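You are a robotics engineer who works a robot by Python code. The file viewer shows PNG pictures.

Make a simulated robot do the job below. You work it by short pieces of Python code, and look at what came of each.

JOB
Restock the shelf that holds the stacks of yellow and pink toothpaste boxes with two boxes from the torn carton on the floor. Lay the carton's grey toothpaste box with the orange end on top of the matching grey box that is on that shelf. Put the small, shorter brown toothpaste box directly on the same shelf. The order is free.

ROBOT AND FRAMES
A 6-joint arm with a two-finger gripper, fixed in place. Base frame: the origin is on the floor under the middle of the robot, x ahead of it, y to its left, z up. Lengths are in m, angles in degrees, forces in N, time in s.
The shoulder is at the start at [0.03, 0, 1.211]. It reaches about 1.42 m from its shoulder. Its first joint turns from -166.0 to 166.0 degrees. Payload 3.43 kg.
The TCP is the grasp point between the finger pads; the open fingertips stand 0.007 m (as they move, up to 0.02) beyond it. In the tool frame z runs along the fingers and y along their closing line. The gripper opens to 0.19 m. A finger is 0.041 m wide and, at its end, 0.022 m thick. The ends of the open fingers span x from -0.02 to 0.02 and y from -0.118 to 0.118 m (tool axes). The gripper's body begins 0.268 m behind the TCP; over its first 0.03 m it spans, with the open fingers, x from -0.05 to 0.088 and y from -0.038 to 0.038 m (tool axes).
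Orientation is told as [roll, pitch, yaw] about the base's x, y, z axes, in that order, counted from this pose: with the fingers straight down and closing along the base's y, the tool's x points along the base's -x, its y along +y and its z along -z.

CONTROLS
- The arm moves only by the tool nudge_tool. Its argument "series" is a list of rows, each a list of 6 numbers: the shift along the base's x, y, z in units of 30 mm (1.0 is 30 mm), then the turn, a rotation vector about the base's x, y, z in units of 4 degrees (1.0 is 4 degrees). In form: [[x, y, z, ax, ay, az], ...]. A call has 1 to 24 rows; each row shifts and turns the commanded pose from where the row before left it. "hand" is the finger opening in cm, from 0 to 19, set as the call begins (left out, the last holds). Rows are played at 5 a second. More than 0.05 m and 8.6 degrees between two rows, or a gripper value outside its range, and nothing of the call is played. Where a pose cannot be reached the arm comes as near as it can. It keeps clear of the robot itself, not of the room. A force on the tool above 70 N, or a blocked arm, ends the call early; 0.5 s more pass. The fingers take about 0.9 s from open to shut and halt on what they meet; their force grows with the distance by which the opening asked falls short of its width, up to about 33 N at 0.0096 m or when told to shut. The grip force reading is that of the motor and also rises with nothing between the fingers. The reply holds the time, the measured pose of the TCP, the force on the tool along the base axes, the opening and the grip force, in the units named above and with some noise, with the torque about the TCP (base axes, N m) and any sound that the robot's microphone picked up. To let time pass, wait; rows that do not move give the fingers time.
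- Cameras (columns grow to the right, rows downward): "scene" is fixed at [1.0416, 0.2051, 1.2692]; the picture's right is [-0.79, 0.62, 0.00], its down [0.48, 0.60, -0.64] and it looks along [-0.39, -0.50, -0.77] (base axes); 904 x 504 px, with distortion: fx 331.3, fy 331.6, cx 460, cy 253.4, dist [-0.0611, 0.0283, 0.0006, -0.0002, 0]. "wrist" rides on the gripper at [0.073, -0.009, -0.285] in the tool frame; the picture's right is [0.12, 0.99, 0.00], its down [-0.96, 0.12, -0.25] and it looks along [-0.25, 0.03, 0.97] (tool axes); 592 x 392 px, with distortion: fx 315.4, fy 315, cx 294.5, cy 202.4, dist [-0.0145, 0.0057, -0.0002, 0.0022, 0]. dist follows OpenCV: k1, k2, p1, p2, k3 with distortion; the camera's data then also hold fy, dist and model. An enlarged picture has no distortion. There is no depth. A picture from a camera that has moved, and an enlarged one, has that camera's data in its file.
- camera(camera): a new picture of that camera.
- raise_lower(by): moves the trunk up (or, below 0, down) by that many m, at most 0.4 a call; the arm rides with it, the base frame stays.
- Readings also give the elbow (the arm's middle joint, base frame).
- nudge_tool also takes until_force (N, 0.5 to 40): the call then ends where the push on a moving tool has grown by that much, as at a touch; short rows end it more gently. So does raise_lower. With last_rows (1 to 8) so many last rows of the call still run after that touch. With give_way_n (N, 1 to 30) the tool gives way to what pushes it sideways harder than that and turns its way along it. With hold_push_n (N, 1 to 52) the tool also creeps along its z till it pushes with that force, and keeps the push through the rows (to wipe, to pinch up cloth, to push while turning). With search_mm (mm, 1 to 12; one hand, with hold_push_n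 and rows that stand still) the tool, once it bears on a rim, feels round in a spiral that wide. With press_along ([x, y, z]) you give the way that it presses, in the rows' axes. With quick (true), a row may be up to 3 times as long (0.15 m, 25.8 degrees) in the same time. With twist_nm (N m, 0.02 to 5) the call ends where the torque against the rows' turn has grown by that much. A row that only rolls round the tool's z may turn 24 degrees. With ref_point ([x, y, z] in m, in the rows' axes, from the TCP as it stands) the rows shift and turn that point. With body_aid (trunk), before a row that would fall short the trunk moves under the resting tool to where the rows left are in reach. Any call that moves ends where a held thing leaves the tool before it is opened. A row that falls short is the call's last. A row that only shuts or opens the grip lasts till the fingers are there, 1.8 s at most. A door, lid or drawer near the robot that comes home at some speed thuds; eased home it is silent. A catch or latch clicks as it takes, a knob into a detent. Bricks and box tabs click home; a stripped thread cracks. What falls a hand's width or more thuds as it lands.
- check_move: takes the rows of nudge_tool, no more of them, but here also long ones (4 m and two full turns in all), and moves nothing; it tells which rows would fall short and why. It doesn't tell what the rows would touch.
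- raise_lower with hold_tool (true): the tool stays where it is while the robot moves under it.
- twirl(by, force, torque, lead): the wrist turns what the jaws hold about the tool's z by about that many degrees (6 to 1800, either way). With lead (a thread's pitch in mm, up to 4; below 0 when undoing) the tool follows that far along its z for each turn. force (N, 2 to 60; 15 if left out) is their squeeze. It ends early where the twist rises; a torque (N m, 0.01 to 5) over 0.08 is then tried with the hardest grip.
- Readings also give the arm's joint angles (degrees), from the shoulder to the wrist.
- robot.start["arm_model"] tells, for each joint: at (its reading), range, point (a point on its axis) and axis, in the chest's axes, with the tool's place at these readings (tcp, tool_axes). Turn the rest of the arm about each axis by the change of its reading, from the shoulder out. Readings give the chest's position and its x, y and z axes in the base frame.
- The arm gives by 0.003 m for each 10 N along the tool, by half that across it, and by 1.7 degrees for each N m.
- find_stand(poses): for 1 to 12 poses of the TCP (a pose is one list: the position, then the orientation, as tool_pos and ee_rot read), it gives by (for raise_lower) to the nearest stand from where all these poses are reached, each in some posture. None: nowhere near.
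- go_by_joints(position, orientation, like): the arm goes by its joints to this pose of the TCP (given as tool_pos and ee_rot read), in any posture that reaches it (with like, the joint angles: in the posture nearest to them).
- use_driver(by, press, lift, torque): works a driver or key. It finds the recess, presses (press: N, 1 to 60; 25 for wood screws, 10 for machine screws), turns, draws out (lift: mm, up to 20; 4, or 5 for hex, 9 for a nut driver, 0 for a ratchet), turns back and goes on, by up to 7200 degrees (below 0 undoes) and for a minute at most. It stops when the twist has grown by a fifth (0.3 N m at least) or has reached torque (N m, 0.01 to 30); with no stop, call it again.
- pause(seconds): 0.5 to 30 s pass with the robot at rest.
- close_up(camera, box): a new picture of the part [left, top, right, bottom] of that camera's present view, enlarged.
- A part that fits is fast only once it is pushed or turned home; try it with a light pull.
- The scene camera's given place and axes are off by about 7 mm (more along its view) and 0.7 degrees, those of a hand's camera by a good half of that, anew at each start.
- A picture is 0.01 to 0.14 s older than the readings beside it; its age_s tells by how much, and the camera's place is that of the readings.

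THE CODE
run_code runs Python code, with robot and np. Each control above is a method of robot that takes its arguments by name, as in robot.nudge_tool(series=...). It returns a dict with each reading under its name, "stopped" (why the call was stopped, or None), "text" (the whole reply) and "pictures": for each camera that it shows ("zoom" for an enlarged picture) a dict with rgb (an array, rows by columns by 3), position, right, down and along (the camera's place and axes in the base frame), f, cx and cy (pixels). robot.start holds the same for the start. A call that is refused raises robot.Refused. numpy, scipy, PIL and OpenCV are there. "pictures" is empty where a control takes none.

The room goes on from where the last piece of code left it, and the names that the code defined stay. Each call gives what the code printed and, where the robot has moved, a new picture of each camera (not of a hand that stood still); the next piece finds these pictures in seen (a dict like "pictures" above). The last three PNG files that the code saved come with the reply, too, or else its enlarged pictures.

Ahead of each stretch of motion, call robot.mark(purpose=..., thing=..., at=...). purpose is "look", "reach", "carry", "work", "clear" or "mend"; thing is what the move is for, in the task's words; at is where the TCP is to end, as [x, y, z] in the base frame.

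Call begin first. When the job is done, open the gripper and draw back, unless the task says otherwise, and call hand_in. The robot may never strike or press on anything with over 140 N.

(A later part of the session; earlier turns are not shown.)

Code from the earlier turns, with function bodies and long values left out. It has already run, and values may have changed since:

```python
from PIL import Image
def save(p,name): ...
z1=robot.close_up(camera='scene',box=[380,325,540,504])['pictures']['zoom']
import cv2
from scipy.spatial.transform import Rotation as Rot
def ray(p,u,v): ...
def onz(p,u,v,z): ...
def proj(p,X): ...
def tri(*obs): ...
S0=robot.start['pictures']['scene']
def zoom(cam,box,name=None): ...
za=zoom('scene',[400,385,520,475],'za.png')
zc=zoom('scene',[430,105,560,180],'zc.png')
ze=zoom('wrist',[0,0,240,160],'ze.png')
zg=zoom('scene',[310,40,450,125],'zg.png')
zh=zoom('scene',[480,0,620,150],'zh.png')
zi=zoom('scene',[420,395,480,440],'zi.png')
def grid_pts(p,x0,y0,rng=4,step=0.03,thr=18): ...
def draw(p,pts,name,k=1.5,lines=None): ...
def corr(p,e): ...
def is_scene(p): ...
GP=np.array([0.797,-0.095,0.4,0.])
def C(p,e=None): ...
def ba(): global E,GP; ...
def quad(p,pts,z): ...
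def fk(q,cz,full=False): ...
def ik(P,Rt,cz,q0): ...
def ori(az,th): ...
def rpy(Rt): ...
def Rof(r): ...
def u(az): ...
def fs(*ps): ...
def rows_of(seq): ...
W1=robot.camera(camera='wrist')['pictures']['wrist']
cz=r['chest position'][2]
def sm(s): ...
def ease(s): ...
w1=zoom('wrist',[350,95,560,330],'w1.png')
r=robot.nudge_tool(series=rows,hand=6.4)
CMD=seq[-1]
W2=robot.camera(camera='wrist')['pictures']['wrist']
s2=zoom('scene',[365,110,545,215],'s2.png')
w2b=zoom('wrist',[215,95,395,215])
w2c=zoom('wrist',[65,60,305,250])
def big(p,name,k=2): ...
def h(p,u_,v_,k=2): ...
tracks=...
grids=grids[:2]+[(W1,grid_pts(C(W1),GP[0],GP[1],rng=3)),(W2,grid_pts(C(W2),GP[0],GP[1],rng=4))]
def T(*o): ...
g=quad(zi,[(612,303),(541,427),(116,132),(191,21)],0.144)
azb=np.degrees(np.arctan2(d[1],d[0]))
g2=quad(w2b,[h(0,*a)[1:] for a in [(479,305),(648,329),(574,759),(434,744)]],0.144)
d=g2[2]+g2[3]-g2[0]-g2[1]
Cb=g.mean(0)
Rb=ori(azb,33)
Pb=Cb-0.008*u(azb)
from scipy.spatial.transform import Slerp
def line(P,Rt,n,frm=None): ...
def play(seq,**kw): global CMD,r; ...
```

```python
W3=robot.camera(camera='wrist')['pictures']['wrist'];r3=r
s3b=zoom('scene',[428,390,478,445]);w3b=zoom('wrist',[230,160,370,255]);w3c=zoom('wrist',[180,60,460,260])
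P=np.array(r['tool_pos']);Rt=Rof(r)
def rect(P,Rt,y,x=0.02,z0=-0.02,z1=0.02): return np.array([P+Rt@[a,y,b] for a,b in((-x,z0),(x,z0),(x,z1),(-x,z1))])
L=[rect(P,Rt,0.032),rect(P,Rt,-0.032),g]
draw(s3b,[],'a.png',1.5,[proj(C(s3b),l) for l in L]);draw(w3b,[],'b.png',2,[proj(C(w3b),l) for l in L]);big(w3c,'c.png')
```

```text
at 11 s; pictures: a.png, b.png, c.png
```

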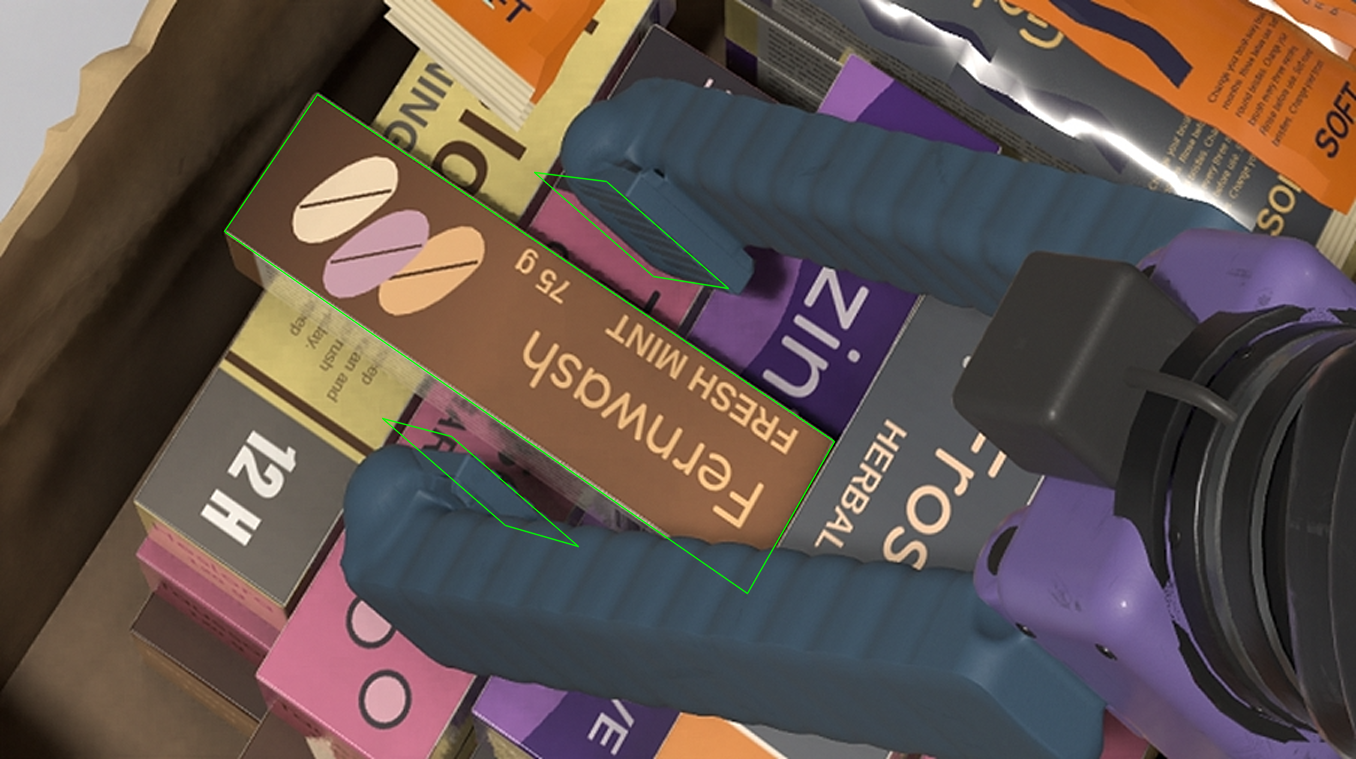

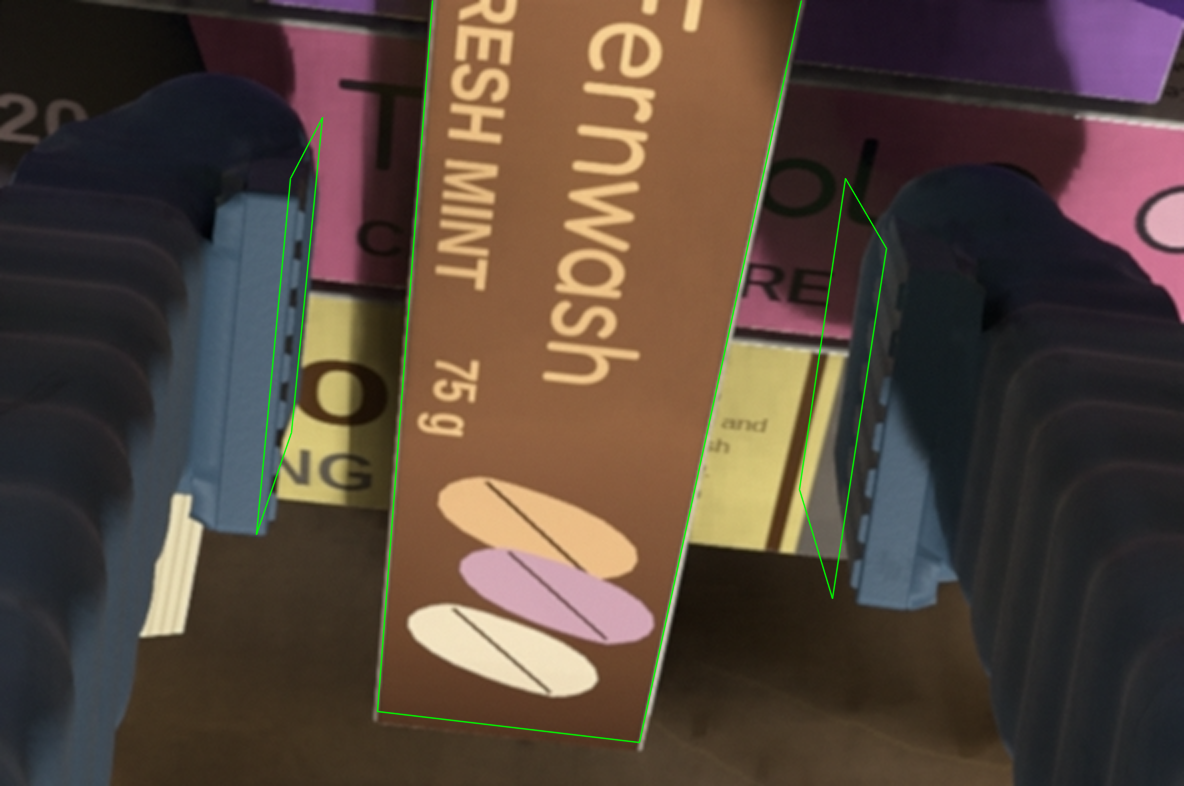

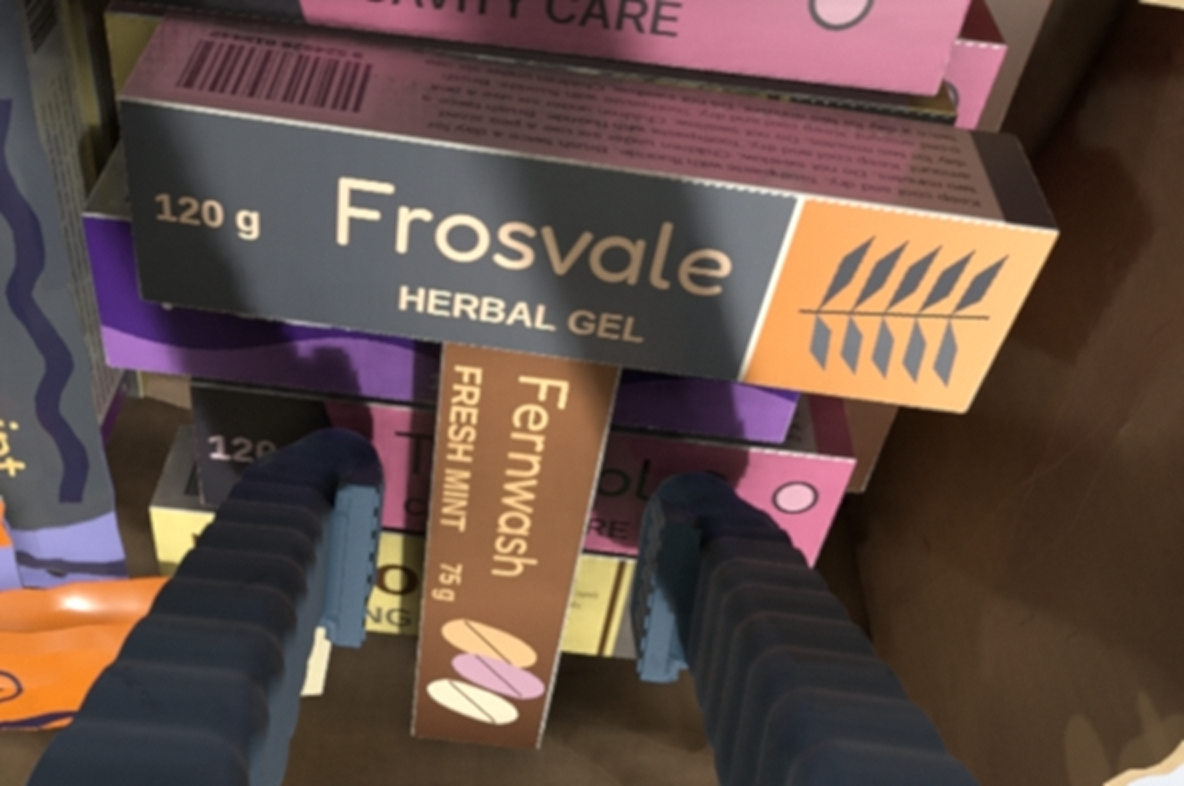

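```python
play([(CMD[0]+[0,0,-0.005]-0.001*Rb[:,1],Rb)])
play([CMD],hand=2.9)
w4=zoom('wrist',[180,60,460,260]);big(w4,'a.png');rb_grip=r
```

```text
time_s: 11.5
tool_pos: [0.9077, -0.0417, 0.1408]
ee_rot: [0.0, -32.9, -69.6]
wrist_force: [-0.2, -0.3, 0.4]
moment: [0.02, 0.04, 0.0]
opening: 0.0644
grip_force: 0.2
joint angles: [-12.0, 107.7, 0.0, 37.1, 127.7, -42.9, -56.7]
elbow: [0.5516, 0.1084, 0.8166]
joints allow a turn about the tool's z of: [230.0, -110.0]
trunk travel left (down, up): [-0.008, 0.432]
chest position: [0.0007, -0.0006, 1.0309]
chest axes: [[1.0, 0.0, -0.0011], [0.0, 1.0, 0.0], [0.0011, 0.0, 1.0]]
time_s: 12.3
tool_pos: [0.9079, -0.0416, 0.1404]
ee_rot: [-0.1, -32.9, -69.6]
wrist_force: [0.8, 0.1, 0.3]
mean force: [-0.01, -0.05, -0.25]
moment: [0.01, 0.02, 0.0]
opening: 0.0377
grip_force: 23.0
joint angles: [-12.0, 107.8, 0.0, 36.8, 128.0, -43.1, -57.0]
elbow: [0.5484, 0.112, 0.8148]
joints allow a turn about the tool's z of: [230.0, -110.0]
trunk travel left (down, up): [-0.008, 0.432]
chest position: [0.0008, -0.0006, 1.0309]
chest axes: [[1.0, 0.0, -0.0012], [0.0, 1.0, -0.0001], [0.0012, 0.0001, 1.0]]
at 12 s; pictures: scene, wrist, a.png
```

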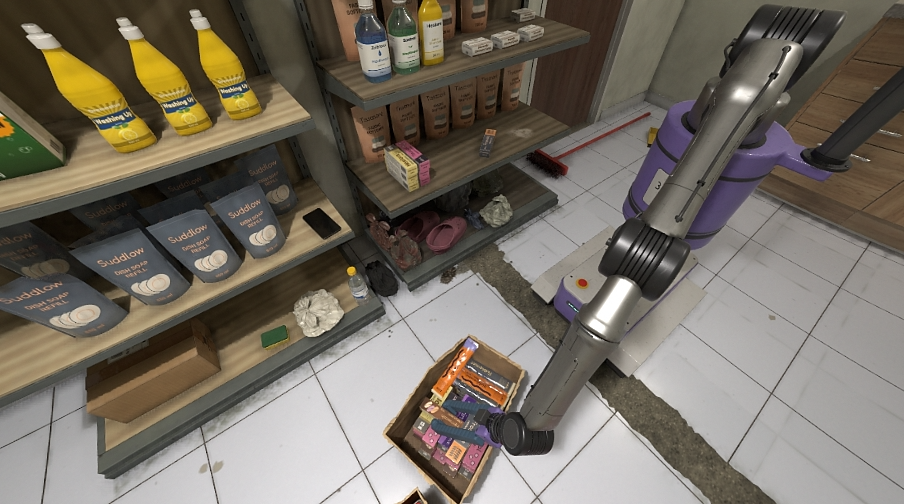

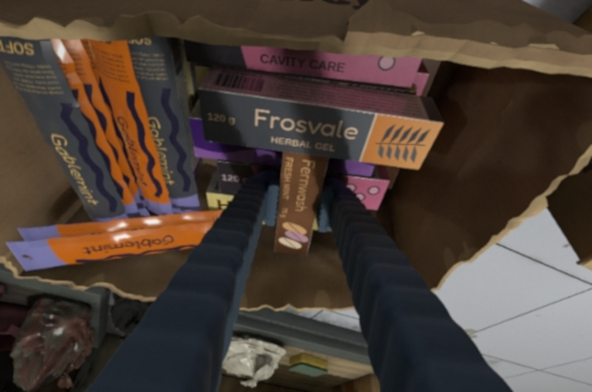

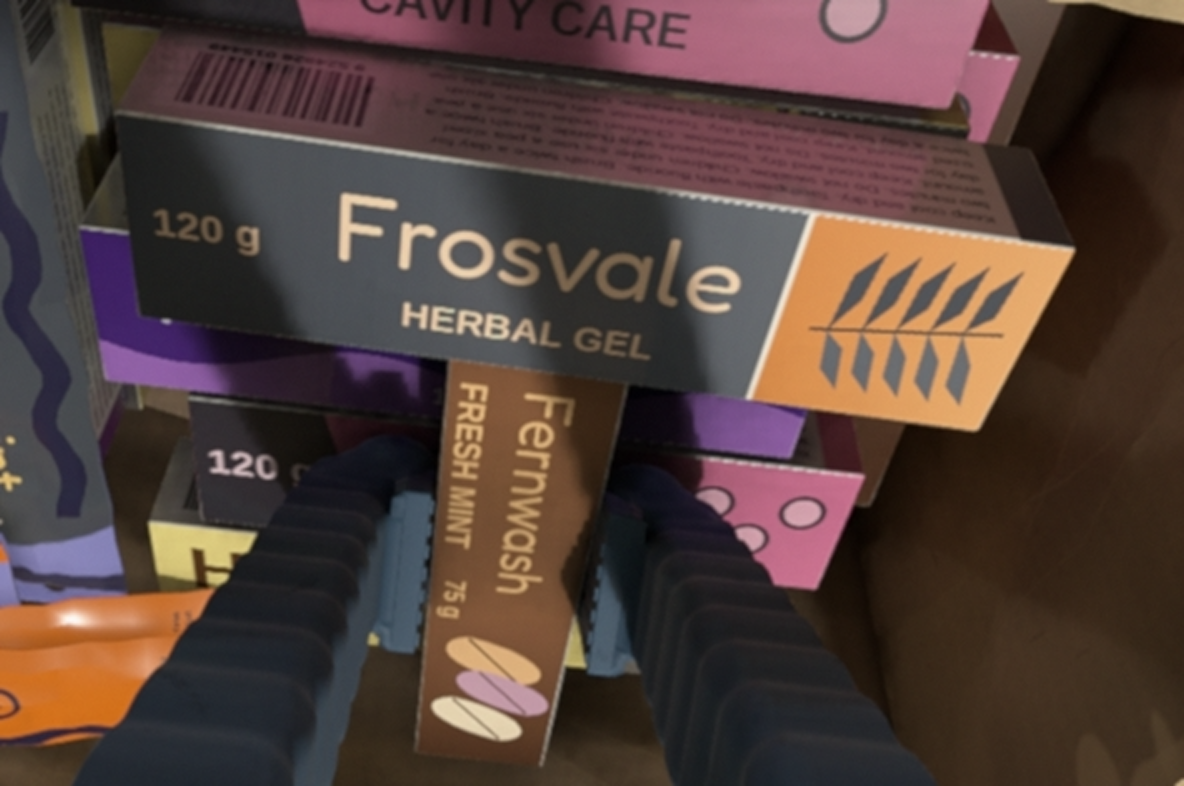

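```python
print('left rim',[onz(C(W3),300,299,z) for z in (0.18,0.2)],[onz(C(za),215,45,z) for z in (0.18,0.2)])
from scipy.interpolate import BSpline
def curve(pts,Rt,n,s0=0.,s1=1.,acc=0.25,dec=0.25):
    c=np.array([CMD[0]]+[np.array(p,float) for p in pts]);k=min(2,len(c)-1)
    t=np.r_[[0]*k,np.linspace(0,1,len(c)-k+1),[1]*k];X=BSpline(t,c,k)(np.linspace(0,1,800))
    L=np.r_[0,np.cumsum(np.linalg.norm(np.diff(X,axis=0),axis=1))]
    m=(np.arange(n)+.5)/n;v=np.minimum(1,np.minimum(m/acc,(1-m)/dec))+0.05;s=np.cumsum(v)/v.sum()
    sl=Slerp([0,1],Rot.from_matrix([CMD[1],Rt]))
    return [(np.array([np.interp(a*L[-1],L,X[:,j]) for j in range(3)]),sl(float(np.clip(ease(np.clip((a-s0)/(s1-s0),0,1)),0,1))).as_matrix()) for a in s]
def sim(seq,every=2):
    q=np.array(r['joint angles'])
    for i,(P,Rt) in enumerate(seq):
        q,e=ik(P,Rt,cz-0.004,q);_,_,pts,axs=fk(q,cz-0.004,True)
        if i%every==every-1 or i==len(seq)-1: print(P.round(3),rpy(Rt).round(0),q.round(0),'w',pts[5].round(3),round(e,4))
    A=np.array(rows_of([CMD]+seq));print(np.linalg.norm(A[:,:3],axis=1).max()*.03,np.linalg.norm(A[:,3:],axis=1).max()*4)
    print(robot.check_move(series=A.tolist())['text'])
Rbp=ori(-90,33);p=CMD[0]
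seq=curve([p+0.003*u(azb)+[0,0,0.04],p+[0,0,0.25],[0.52,-0.33,0.54],[0.40,-0.54,0.54]],Rbp,24,0.15,1,acc=0.25,dec=0.15)
sim(seq)
```

```text
left rim [array([ 0.9736, -0.1593,  0.18  ]), array([ 0.9559, -0.1218,  0.2   ])] [array([ 0.9411, -0.1416,  0.18  ]), array([ 0.9429, -0.1353,  0.2   ])]
[ 0.908 -0.043  0.159] [  0. -33. -69.] [-12. 105.  -0.  41. 127. -42. -55.] w [0.829 0.169 0.507] 0.0
[ 0.908 -0.044  0.21 ] [  0. -33. -69.] [-12.  98.  -0.  51. 124. -40. -51.] w [0.829 0.168 0.558] 0.0
[ 0.908 -0.043  0.292] [  0. -33. -70.] [-12.  89.  -0.  63. 122. -39. -49.] w [0.829 0.169 0.64 ] 0.0
[ 0.868 -0.072  0.373] [  0. -33. -71.] [-11.  79.  -0.  78. 116. -37. -41.] w [0.795 0.142 0.721] 0.0
[ 0.801 -0.121  0.423] [  0. -33. -74.] [ -8.  71.  -0.  93. 105. -34. -29.] w [0.737 0.096 0.771] 0.0
[ 0.728 -0.175  0.459] [  0. -33. -76.] [ -4.  65.  -0. 106.  94. -33. -16.] w [0.675 0.044 0.807] 0.0
[ 0.654 -0.233  0.486] [  0. -33. -80.] [  1.  61.  -0. 116.  82. -33.  -4.] w [ 0.614 -0.011  0.834] 0.0
[ 0.584 -0.298  0.509] [  0. -33. -83.] [  8.  59.  -0. 125.  71. -34.   5.] w [ 0.556 -0.073  0.857] 0.0
[ 0.519 -0.368  0.525] [  0. -33. -86.] [ 17.  57.  -0. 130.  60. -36.  11.] w [ 0.503 -0.143  0.873] 0.0
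[ 0.46  -0.445  0.536] [  0. -33. -88.] [ 27.  55.  -0. 133.  51. -38.  12.] w [ 0.453 -0.219  0.884] 0.0
[ 0.415 -0.514  0.54 ] [  0. -33. -90.] [ 37.  55.  -0. 133.  45. -38.  10.] w [ 0.414 -0.288  0.888] 0.0
[ 0.4  -0.54  0.54] [  0. -33. -90.] [ 40.  55.   0. 132.  43. -38.   8.] w [ 0.4   -0.314  0.888] 0.0
0.048772792730042376 1.6096088688099646
every row is in reach
at 12 s; pictures: scene, wrist
```

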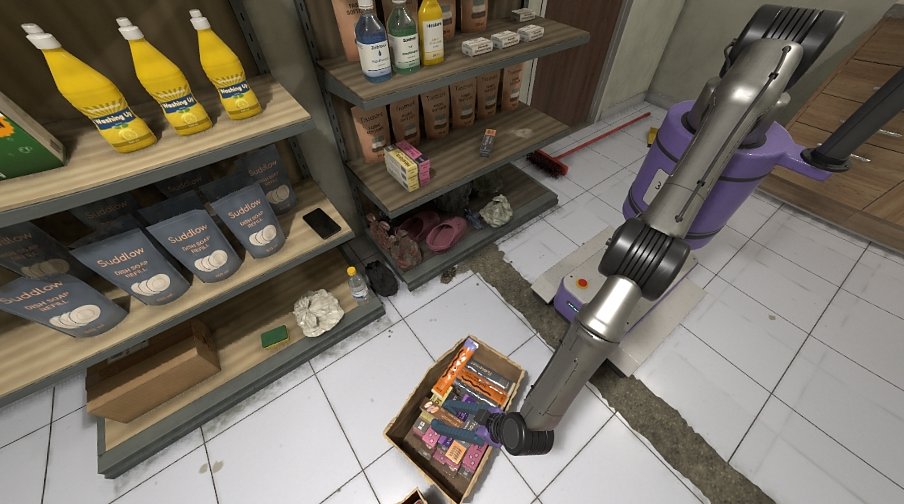

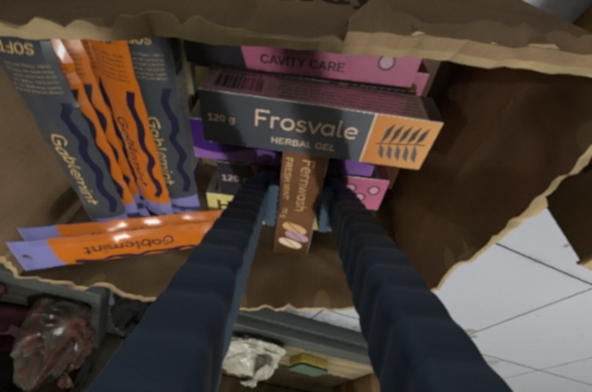

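```python
seq=curve([p+0.003*u(azb)+[0,0,0.04],p-0.008*u(azb)+[0,0,0.24],[0.52,-0.33,0.54],[0.40,-0.54,0.54]],Rbp,24,0.15,1,acc=0.25,dec=0.15)
robot.mark(purpose='carry',thing='small brown toothpaste box',at=[0.395,-0.744,0.484])
play(seq)
W5=robot.camera(camera='wrist')['pictures']['wrist'];big(W5,'a.png')
s5=zoom('scene',[400,385,520,475],'s5.png')
```

```text
time_s: 17.6
tool_pos: [0.401, -0.5392, 0.5425]
ee_rot: [0.1, -33.0, -90.3]
wrist_force: [0.7, 0.1, -0.5]
moment: [0.02, 0.02, 0.01]
opening: 0.0377
grip_force: 23.3
joint angles: [40.4, 54.7, 0.0, 132.1, 42.8, -37.6, 8.6]
elbow: [0.4028, -0.3182, 1.3228]
joints allow a turn about the tool's z of: [160.0, -180.0]
trunk travel left (down, up): [-0.008, 0.432]
chest position: [0.0004, -0.0006, 1.0309]
chest axes: [[1.0, 0.0, -0.0008], [0.0, 1.0, 0.0], [0.0008, 0.0, 1.0]]
at 18 s; pictures: scene, wrist, a.png, s5.png
```

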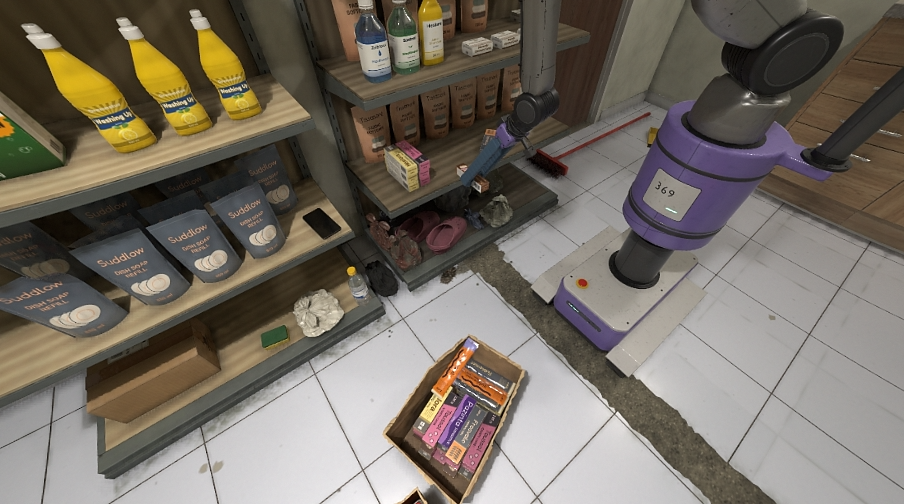

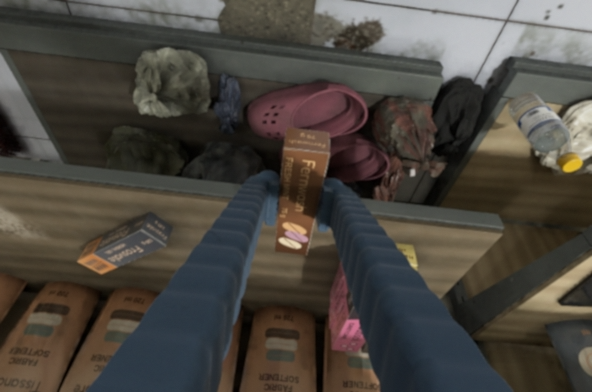

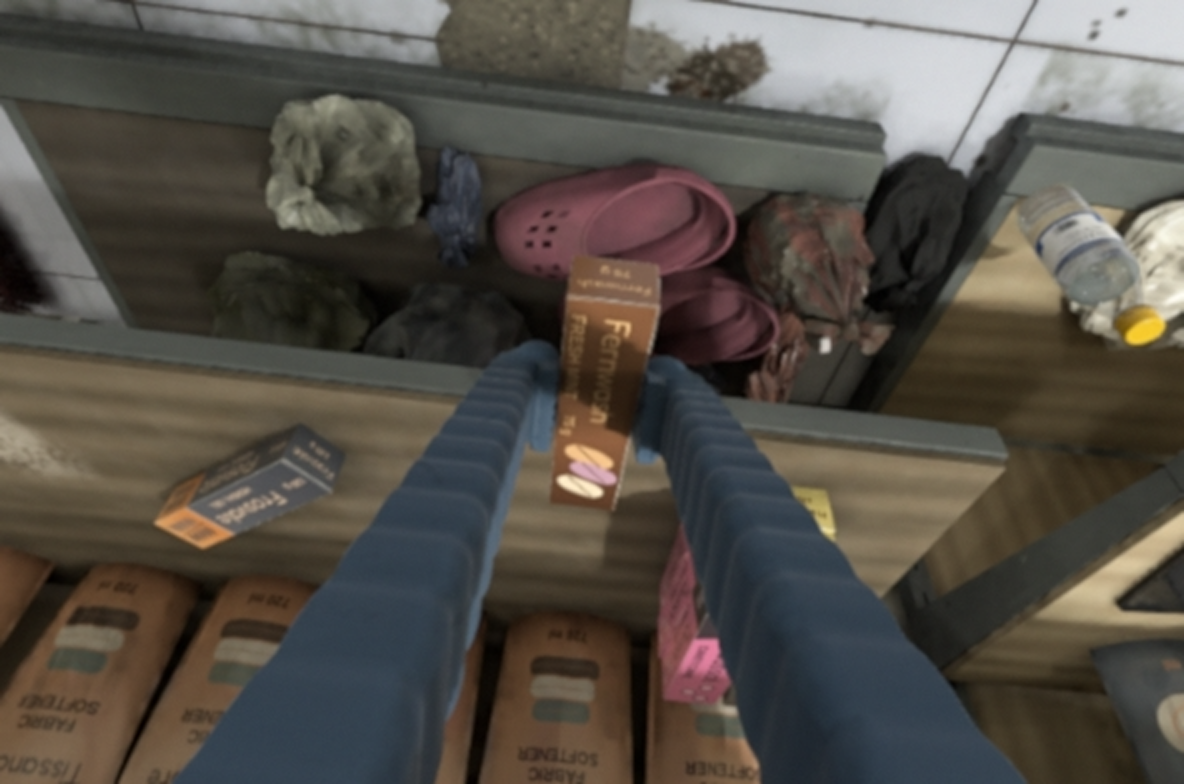

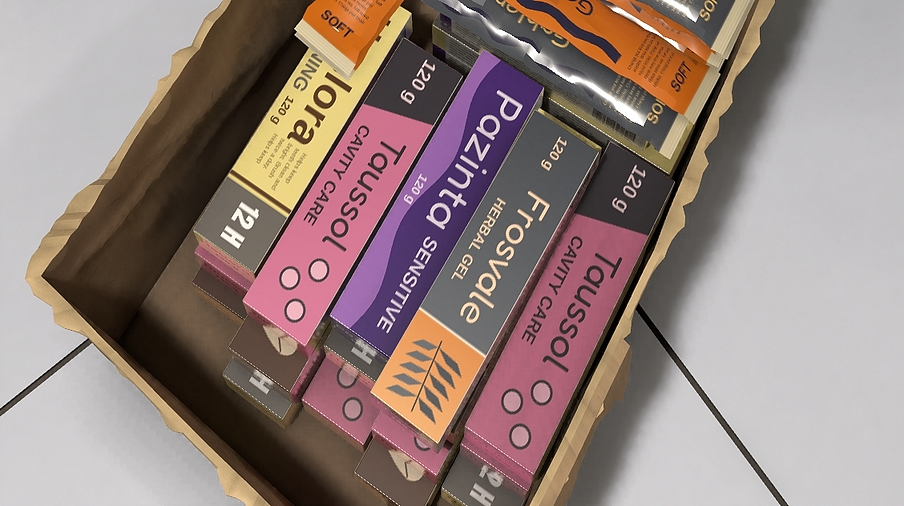

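```python
w5=zoom('wrist',[65,200,185,280]);big(w5,'a.png')
w5b=zoom('wrist',[380,190,520,285]);big(w5b,'b.png')
s5b=zoom('scene',[440,80,570,200],'c.png')
```

```text
at 18 s; pictures: a.png, b.png, c.png
```

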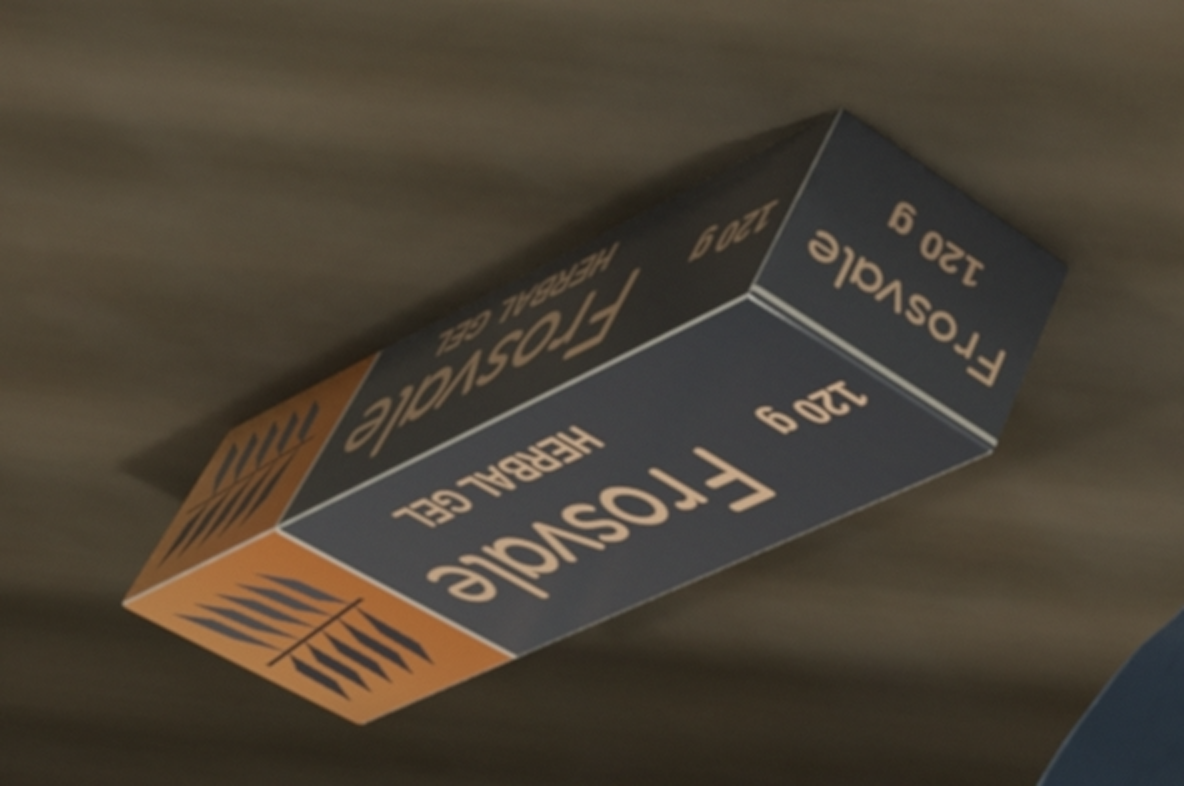

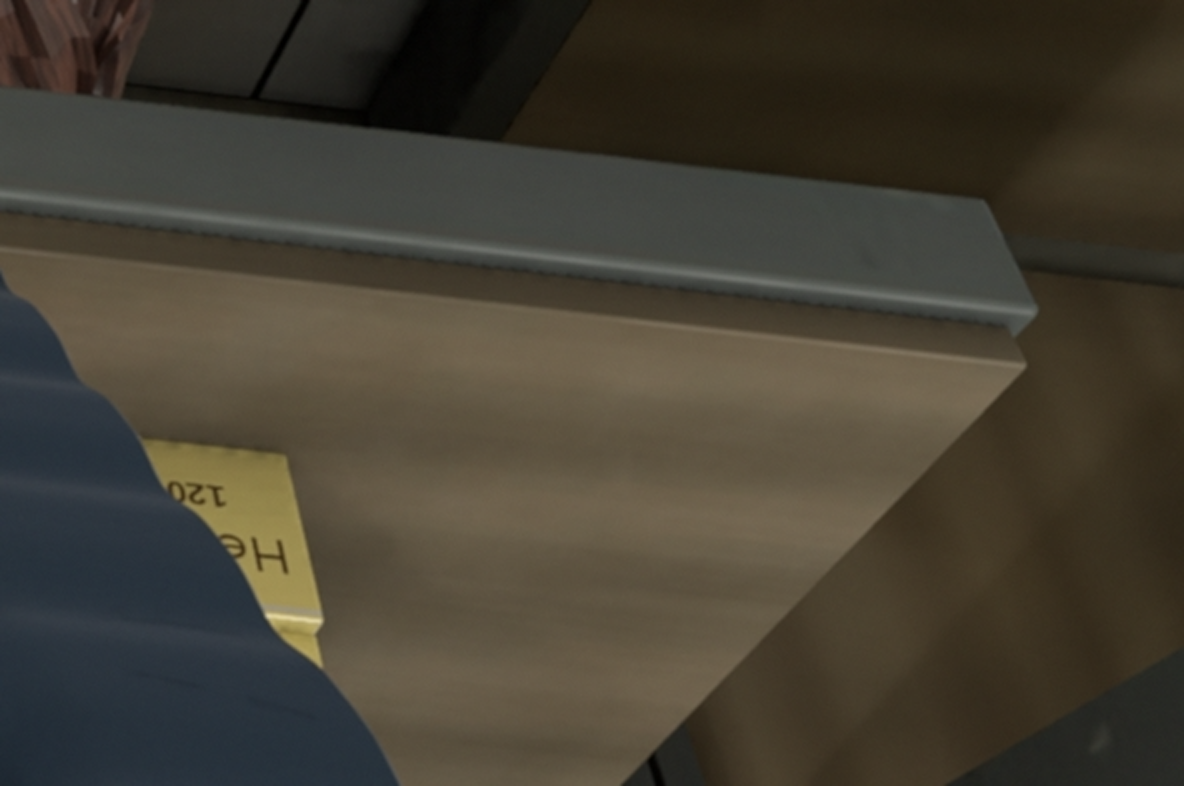

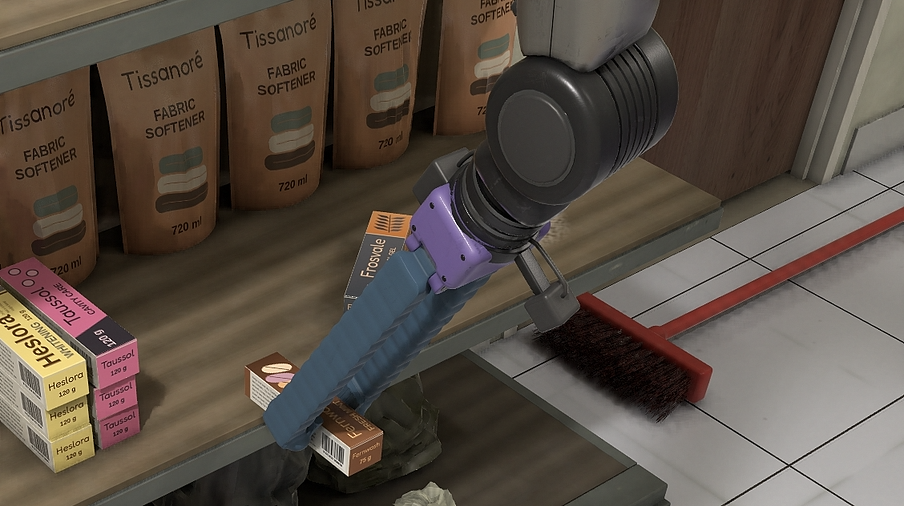

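```python
SG=[[(zc,347,302),h(w5,995,447)],[(zc,416,310),h(w5,750,292)],[(zc,457,173),h(w5,122,604)],[(zc,394,166),h(w5,361,725)],[(zc,345,349),h(w5,1069,265)],[(zc,411,358),h(w5,842,108)]]
tracks[10]+=[h(w5b,287,455)];tracks[11]+=[h(w5b,986,199)]
tracks[0]+=[h(w3c,143,299)];tracks[1]+=[h(w3c,120,98)];tracks[2]+=[h(w3c,413,734)];tracks[3]+=[h(w3c,540,747)];tracks[12]+=[h(w3c,1057,232)];tracks[13]+=[h(w3c,968,412)]
tracks+=SG+[[(s2,143,487),h(w5b,1026,365),(ze,217,238)]]
grids.append((W5,grid_pts(C(W5),GP[0],GP[1],rng=4)));print(len(grids[-1][1]))
ba()
for t in tracks: print(*T(*t))
print('held',T((s5b,244,365),h(W5,613,510)),T((s5b,277,352),h(W5,551,503)),T((s5b,351,450),h(W5,659,306)),T((s5b,384,432),h(W5,567,293)))
for z in [0.86,0.865,0.87]:
    print(z,onz(C(zg),363,348,z),onz(C(zh),583,111,z),'lip',onz(C(zg),374,423,z-0.037))
```

```text
4
E [ 0.001  -0.0018 -0.0022  0.0096 -0.0016 -0.0109 -0.0024  0.0001 -0.009
 -0.0027 -0.0012 -0.0004] grid [ 0.7994 -0.0972  0.401  -0.0004] rms 0.27952749674436195
[ 0.8075 -0.0048  0.1496] [0.0007, 0.0009, 0.0009, 0.0002, 0.0005]
[0.7929 0.0361 0.1502] [0.0014, 0.0005, 0.0003, 0.0007, 0.0007]
[ 0.9183 -0.1233  0.1448] [0.0006, 0.0008, 0.0001, 0.001, 0.0005]
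[ 0.9543 -0.1107  0.1441] [0.0012, 0.001, 0.0005, 0.0015, 0.0003]
[ 0.8026 -0.0583  0.1137] [0.0011, 0.0015, 0.0007]
[ 0.7877 -0.0183  0.1135] [0.0003, 0.0007, 0.0002, 0.0002]
[0.7754 0.0309 0.1122] [0.0001, 0.0001]
[0.7601 0.07   0.1164] [0.0001, 0.0008, 0.0007]
[ 1.0012 -0.0828  0.1142] [0.0009, 0.0002, 0.001]
[ 0.9987 -0.0332  0.1134] [0.0006, 0.0006]
[ 0.5853 -0.689   0.4641] [0.0002, 0.0005, 0.0003]
[ 0.7    -0.639   0.4283] [0.0011, 0.0013, 0.0004]
[0.9547 0.0922 0.1488] [0.0004, 0.0003, 0.0002]
[0.9687 0.0522 0.1504] [0.0001, 0.0005, 0.0004]
[0.9854 0.0012 0.107 ] [0.0007, 0.0007]
[0.9099 0.0766 0.1507] [0.0003, 0.0011, 0.0013]
[ 0.2244 -0.7083  0.4999] [0.0002, 0.0002]
[ 0.1994 -0.6709  0.5033] [0.0, 0.0]
[ 0.0703 -0.7772  0.5042] [0.0004, 0.0004]
[ 0.0969 -0.8111  0.5036] [0.0001, 0.0001]
[ 0.2245 -0.7076  0.4661] [0.0002, 0.0002]
[ 0.1981 -0.6731  0.4672] [0.0004, 0.0004]
[ 0.6968 -0.643   0.462 ] [0.0003, 0.0002, 0.0004]
held (array([ 0.4189, -0.6193,  0.5484]), [0.0007, 0.0007]) (array([ 0.3835, -0.6166,  0.5494]), [0.0001, 0.0001]) (array([ 0.4188, -0.4708,  0.5477]), [0.0003, 0.0003]) (array([ 0.3821, -0.47  ,  0.5488]), [0.0006, 0.0006])
0.86 [ 0.6951 -0.6712  0.86  ] [-0.2954 -0.667   0.86  ] lip [ 0.6972 -0.6729  0.823 ]
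0.865 [ 0.6993 -0.6606  0.865 ] [-0.2792 -0.6564  0.865 ] lip [ 0.7011 -0.6631  0.828 ]
0.87 [ 0.7035 -0.6499  0.87  ] [-0.263  -0.6458  0.87  ] lip [ 0.7049 -0.6533  0.833 ]
at 18 s; pictures: none, as the robot has not moved
```

```python
robot.mark(purpose='carry',thing='small brown toothpaste box',at=[0.40,-0.748,0.489])
seq=curve([[0.40,-0.735,0.525],[0.40,-0.748,0.503]],Rbp,11,acc=0.3,dec=0.5)
play(seq)
if not r['stopped']:
    play([(CMD[0]+[0,0,-0.002*k],Rbp) for k in range(1,13)],until_force=3)
w6=zoom('wrist',[180,60,460,260]);big(w6,'a.png')
s6=zoom('scene',[365,70,565,215],'s6.png')
```

```text
time_s: 20.0
tool_pos: [0.4, -0.7483, 0.5042]
ee_rot: [0.0, -32.9, -90.2]
wrist_force: [0.8, -0.9, -0.3]
moment: [0.03, 0.02, -0.03]
opening: 0.0377
grip_force: 22.8
joint angles: [54.7, 60.8, 0.0, 109.0, 47.6, -25.2, -13.8]
elbow: [0.3318, -0.4253, 1.2693]
joints allow a turn about the tool's z of: [180.0, -160.0]
trunk travel left (down, up): [-0.008, 0.432]
chest position: [0.0004, -0.0009, 1.0309]
chest axes: [[1.0, 0.0001, -0.0008], [-0.0001, 1.0, 0.0003], [0.0008, -0.0003, 1.0]]
time_s: 22.7
tool_pos: [0.3999, -0.7488, 0.4875]
ee_rot: [0.0, -33.1, -90.1]
wrist_force: [0.0, -0.3, 0.8]
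moment: [0.0, 0.02, -0.02]
opening: 0.0377
grip_force: 23.5
joint angles: [54.7, 62.6, 0.0, 108.1, 46.3, -25.9, -12.3]
elbow: [0.3332, -0.4299, 1.2527]
joints allow a turn about the tool's z of: [180.0, -160.0]
trunk travel left (down, up): [-0.009, 0.431]
chest position: [0.001, -0.0007, 1.0309]
chest axes: [[1.0, 0.0001, -0.0006], [-0.0001, 1.0, 0.0001], [0.0006, -0.0001, 1.0]]
stopped in row 11: the force on the tool changed by as much as was asked; the commanded pose now lies on the row's line, as far along as the tool got
at 23 s; pictures: scene, wrist, a.png, s6.png
```

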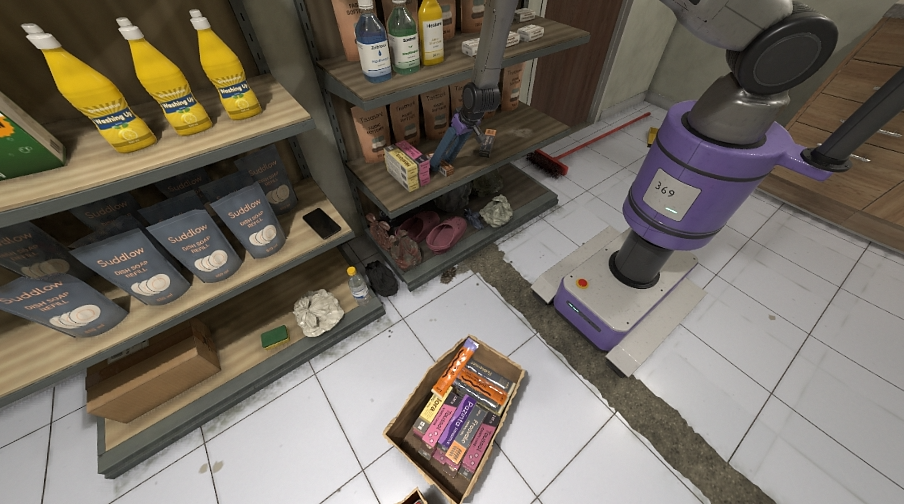

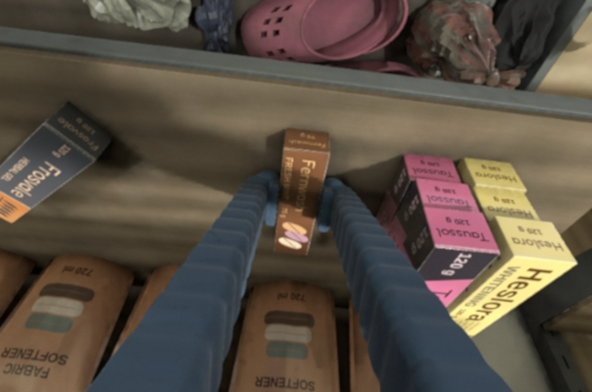

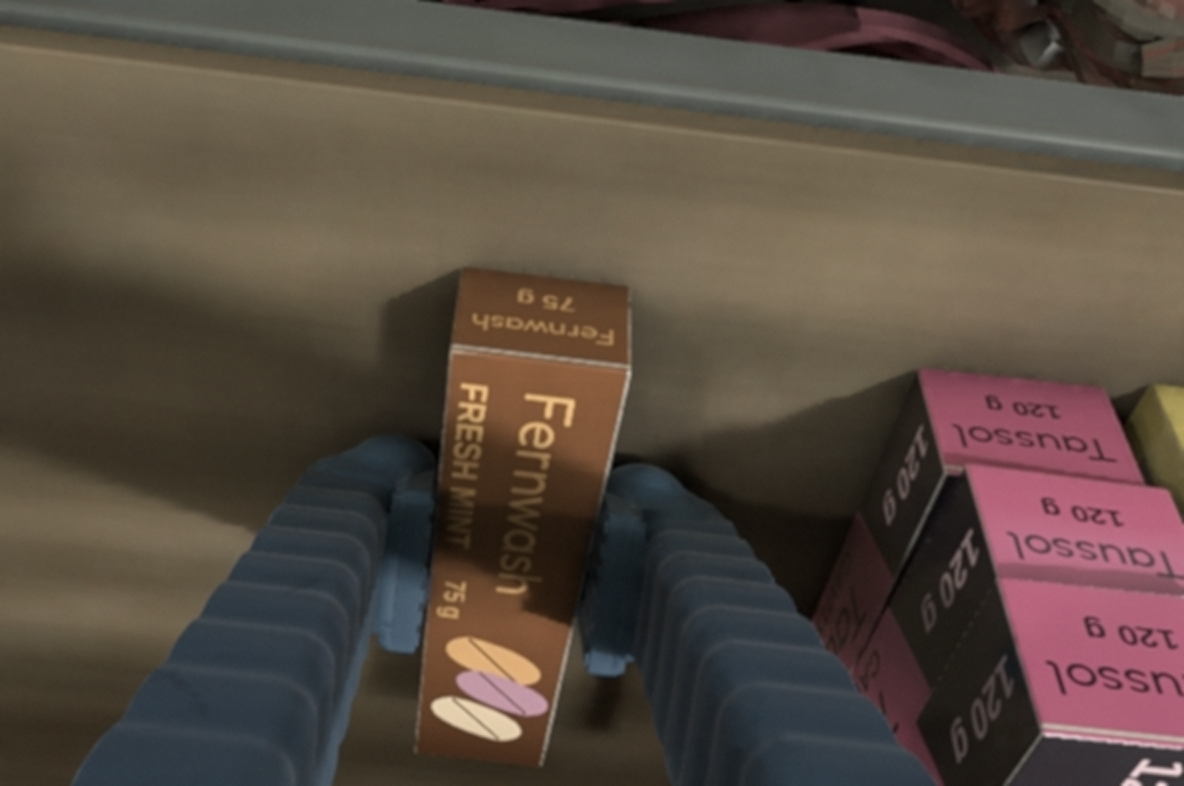

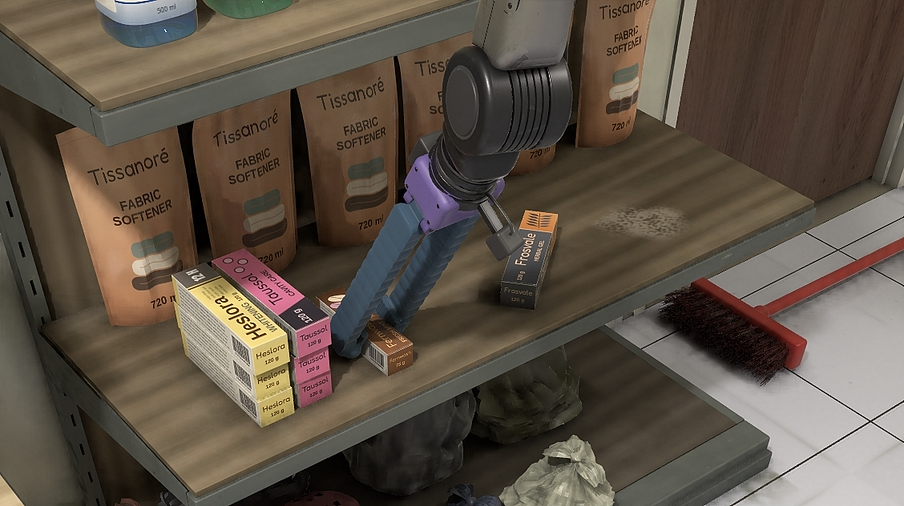

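```python
w6b=zoom('wrist',[0,90,150,235]);big(w6b,'a.png')
Cg=np.mean([T(*tracks[i])[0] for i in (0,1,12,13)],0);d=T(*tracks[12])[0]+T(*tracks[13])[0]-T(*tracks[0])[0]-T(*tracks[1])[0];azg=np.degrees(np.arctan2(d[1],d[0]));print(Cg,azg)
def loc(X): return np.array([(X-Cg)@u(azg),(X-Cg)@u(azg+90),X[2]])
def curve_tri(p,pts,q,poly):
    poly=np.array(poly,float);D=np.concatenate([np.linspace(a,b,40) for a,b in zip(poly[:-1],poly[1:])]);out=[]
    for a in pts:
        X=np.array([onz(C(p),*a,z) for z in np.arange(0.14,0.30,0.001)]);uv=proj(C(q),X)
        dd=np.linalg.norm(uv[:,None]-D[None],axis=2).min(1);out.append(np.r_[loc(X[dd.argmin()]),dd.min()])
    return np.array(out)
near=[(505,43),(530,58),(560,78),(590,95),(615,106),(629,112)]
print(curve_tri(z1,near,w1,np.array([(427,112),(475,92),(510,92),(560,80),(620,68),(660,56),(720,48),(780,40),(820,32),(859,37)])/2))
print(curve_tri(z1,near,w2c,np.array([(146,95),(165,128),(149,152),(178,215),(203,265),(201,305),(235,370),(285,490),(305,560),(320,600),(346,650)])/2))
print('right inner');print(curve_tri(za,[(757,0),(722,70),(690,150),(660,230),(632,295),(605,350),(570,430),(533,500)],W2,[(99,87),(150,88),(200,90),(250,92),(290,97),(350,98),(400,102),(465,110)]))
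for th in (42,45,48,50):
  for off in (0.02,0.035):
    Rg=ori(azg,th);P=Cg-off*u(azg);P[2]=0.143
    print(th,off,[loc(P+Rg@v) for v in ([0.088,-0.009,-0.268],[0.088,-0.009,-0.315])], 'wrist y',-0.742+(off+0.415*np.sin(np.radians(th)))*np.sin(np.radians(39.3)))
```

```text
[0.881  0.0439 0.1497] 19.301016664125694
[[-0.2576 -0.1128  0.211   0.0813]
 [-0.2574 -0.0766  0.211   0.1737]
 [-0.2576 -0.0337  0.205   0.052 ]
 [-0.2546  0.008   0.214   0.1913]
 [-0.2532  0.0401  0.227   0.136 ]
 [-0.2531  0.0574  0.233   7.5516]]
[[-0.2524 -0.1104  0.223   0.157 ]
 [-0.257  -0.0764  0.212   0.3863]
 [-0.2515 -0.0319  0.219   0.3305]
 [-0.2581  0.0073  0.206   0.2628]
 [-0.2742  0.0373  0.179   0.2532]
 [-0.2663  0.0561  0.203  20.9909]]
right inner
[[-0.1917  0.0622  0.209   0.4922]
 [-0.1488  0.0628  0.2     0.0992]
 [-0.1017  0.0674  0.198   0.4698]
 [-0.0562  0.0729  0.201   0.3795]
 [-0.0204  0.0755  0.202   0.597 ]
 [ 0.0084  0.076   0.196   0.1256]
 [ 0.0484  0.0786  0.191   0.4899]
 [ 0.0838  0.0781  0.186   0.554 ]]
42 0.02 [array([-0.2647, -0.009 ,  0.2833]), array([-0.2962, -0.009 ,  0.3182])] wrist y -0.5534493536941383
42 0.035 [array([-0.2797, -0.009 ,  0.2833]), array([-0.3112, -0.009 ,  0.3182])] wrist y -0.5439486406047249
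45 0.02 [array([-0.2717, -0.009 ,  0.2703]), array([-0.305 , -0.009 ,  0.3035])] wrist y -0.5434671998522996
45 0.035 [array([-0.2867, -0.009 ,  0.2703]), array([-0.32  , -0.009 ,  0.3035])] wrist y -0.5339664867628864
48 0.02 [array([-0.278 , -0.009 ,  0.2569]), array([-0.313 , -0.009 ,  0.2884])] wrist y -0.533994489556898
48 0.035 [array([-0.293 , -0.009 ,  0.2569]), array([-0.328 , -0.009 ,  0.2884])] wrist y -0.5244937764674847
50 0.02 [array([-0.2819, -0.009 ,  0.2479]), array([-0.3179, -0.009 ,  0.2781])] wrist y -0.5279752549379626
50 0.035 [array([-0.2969, -0.009 ,  0.2479]), array([-0.3329, -0.009 ,  0.2781])] wrist y -0.5184745418485495
at 23 s; pictures: a.png
```

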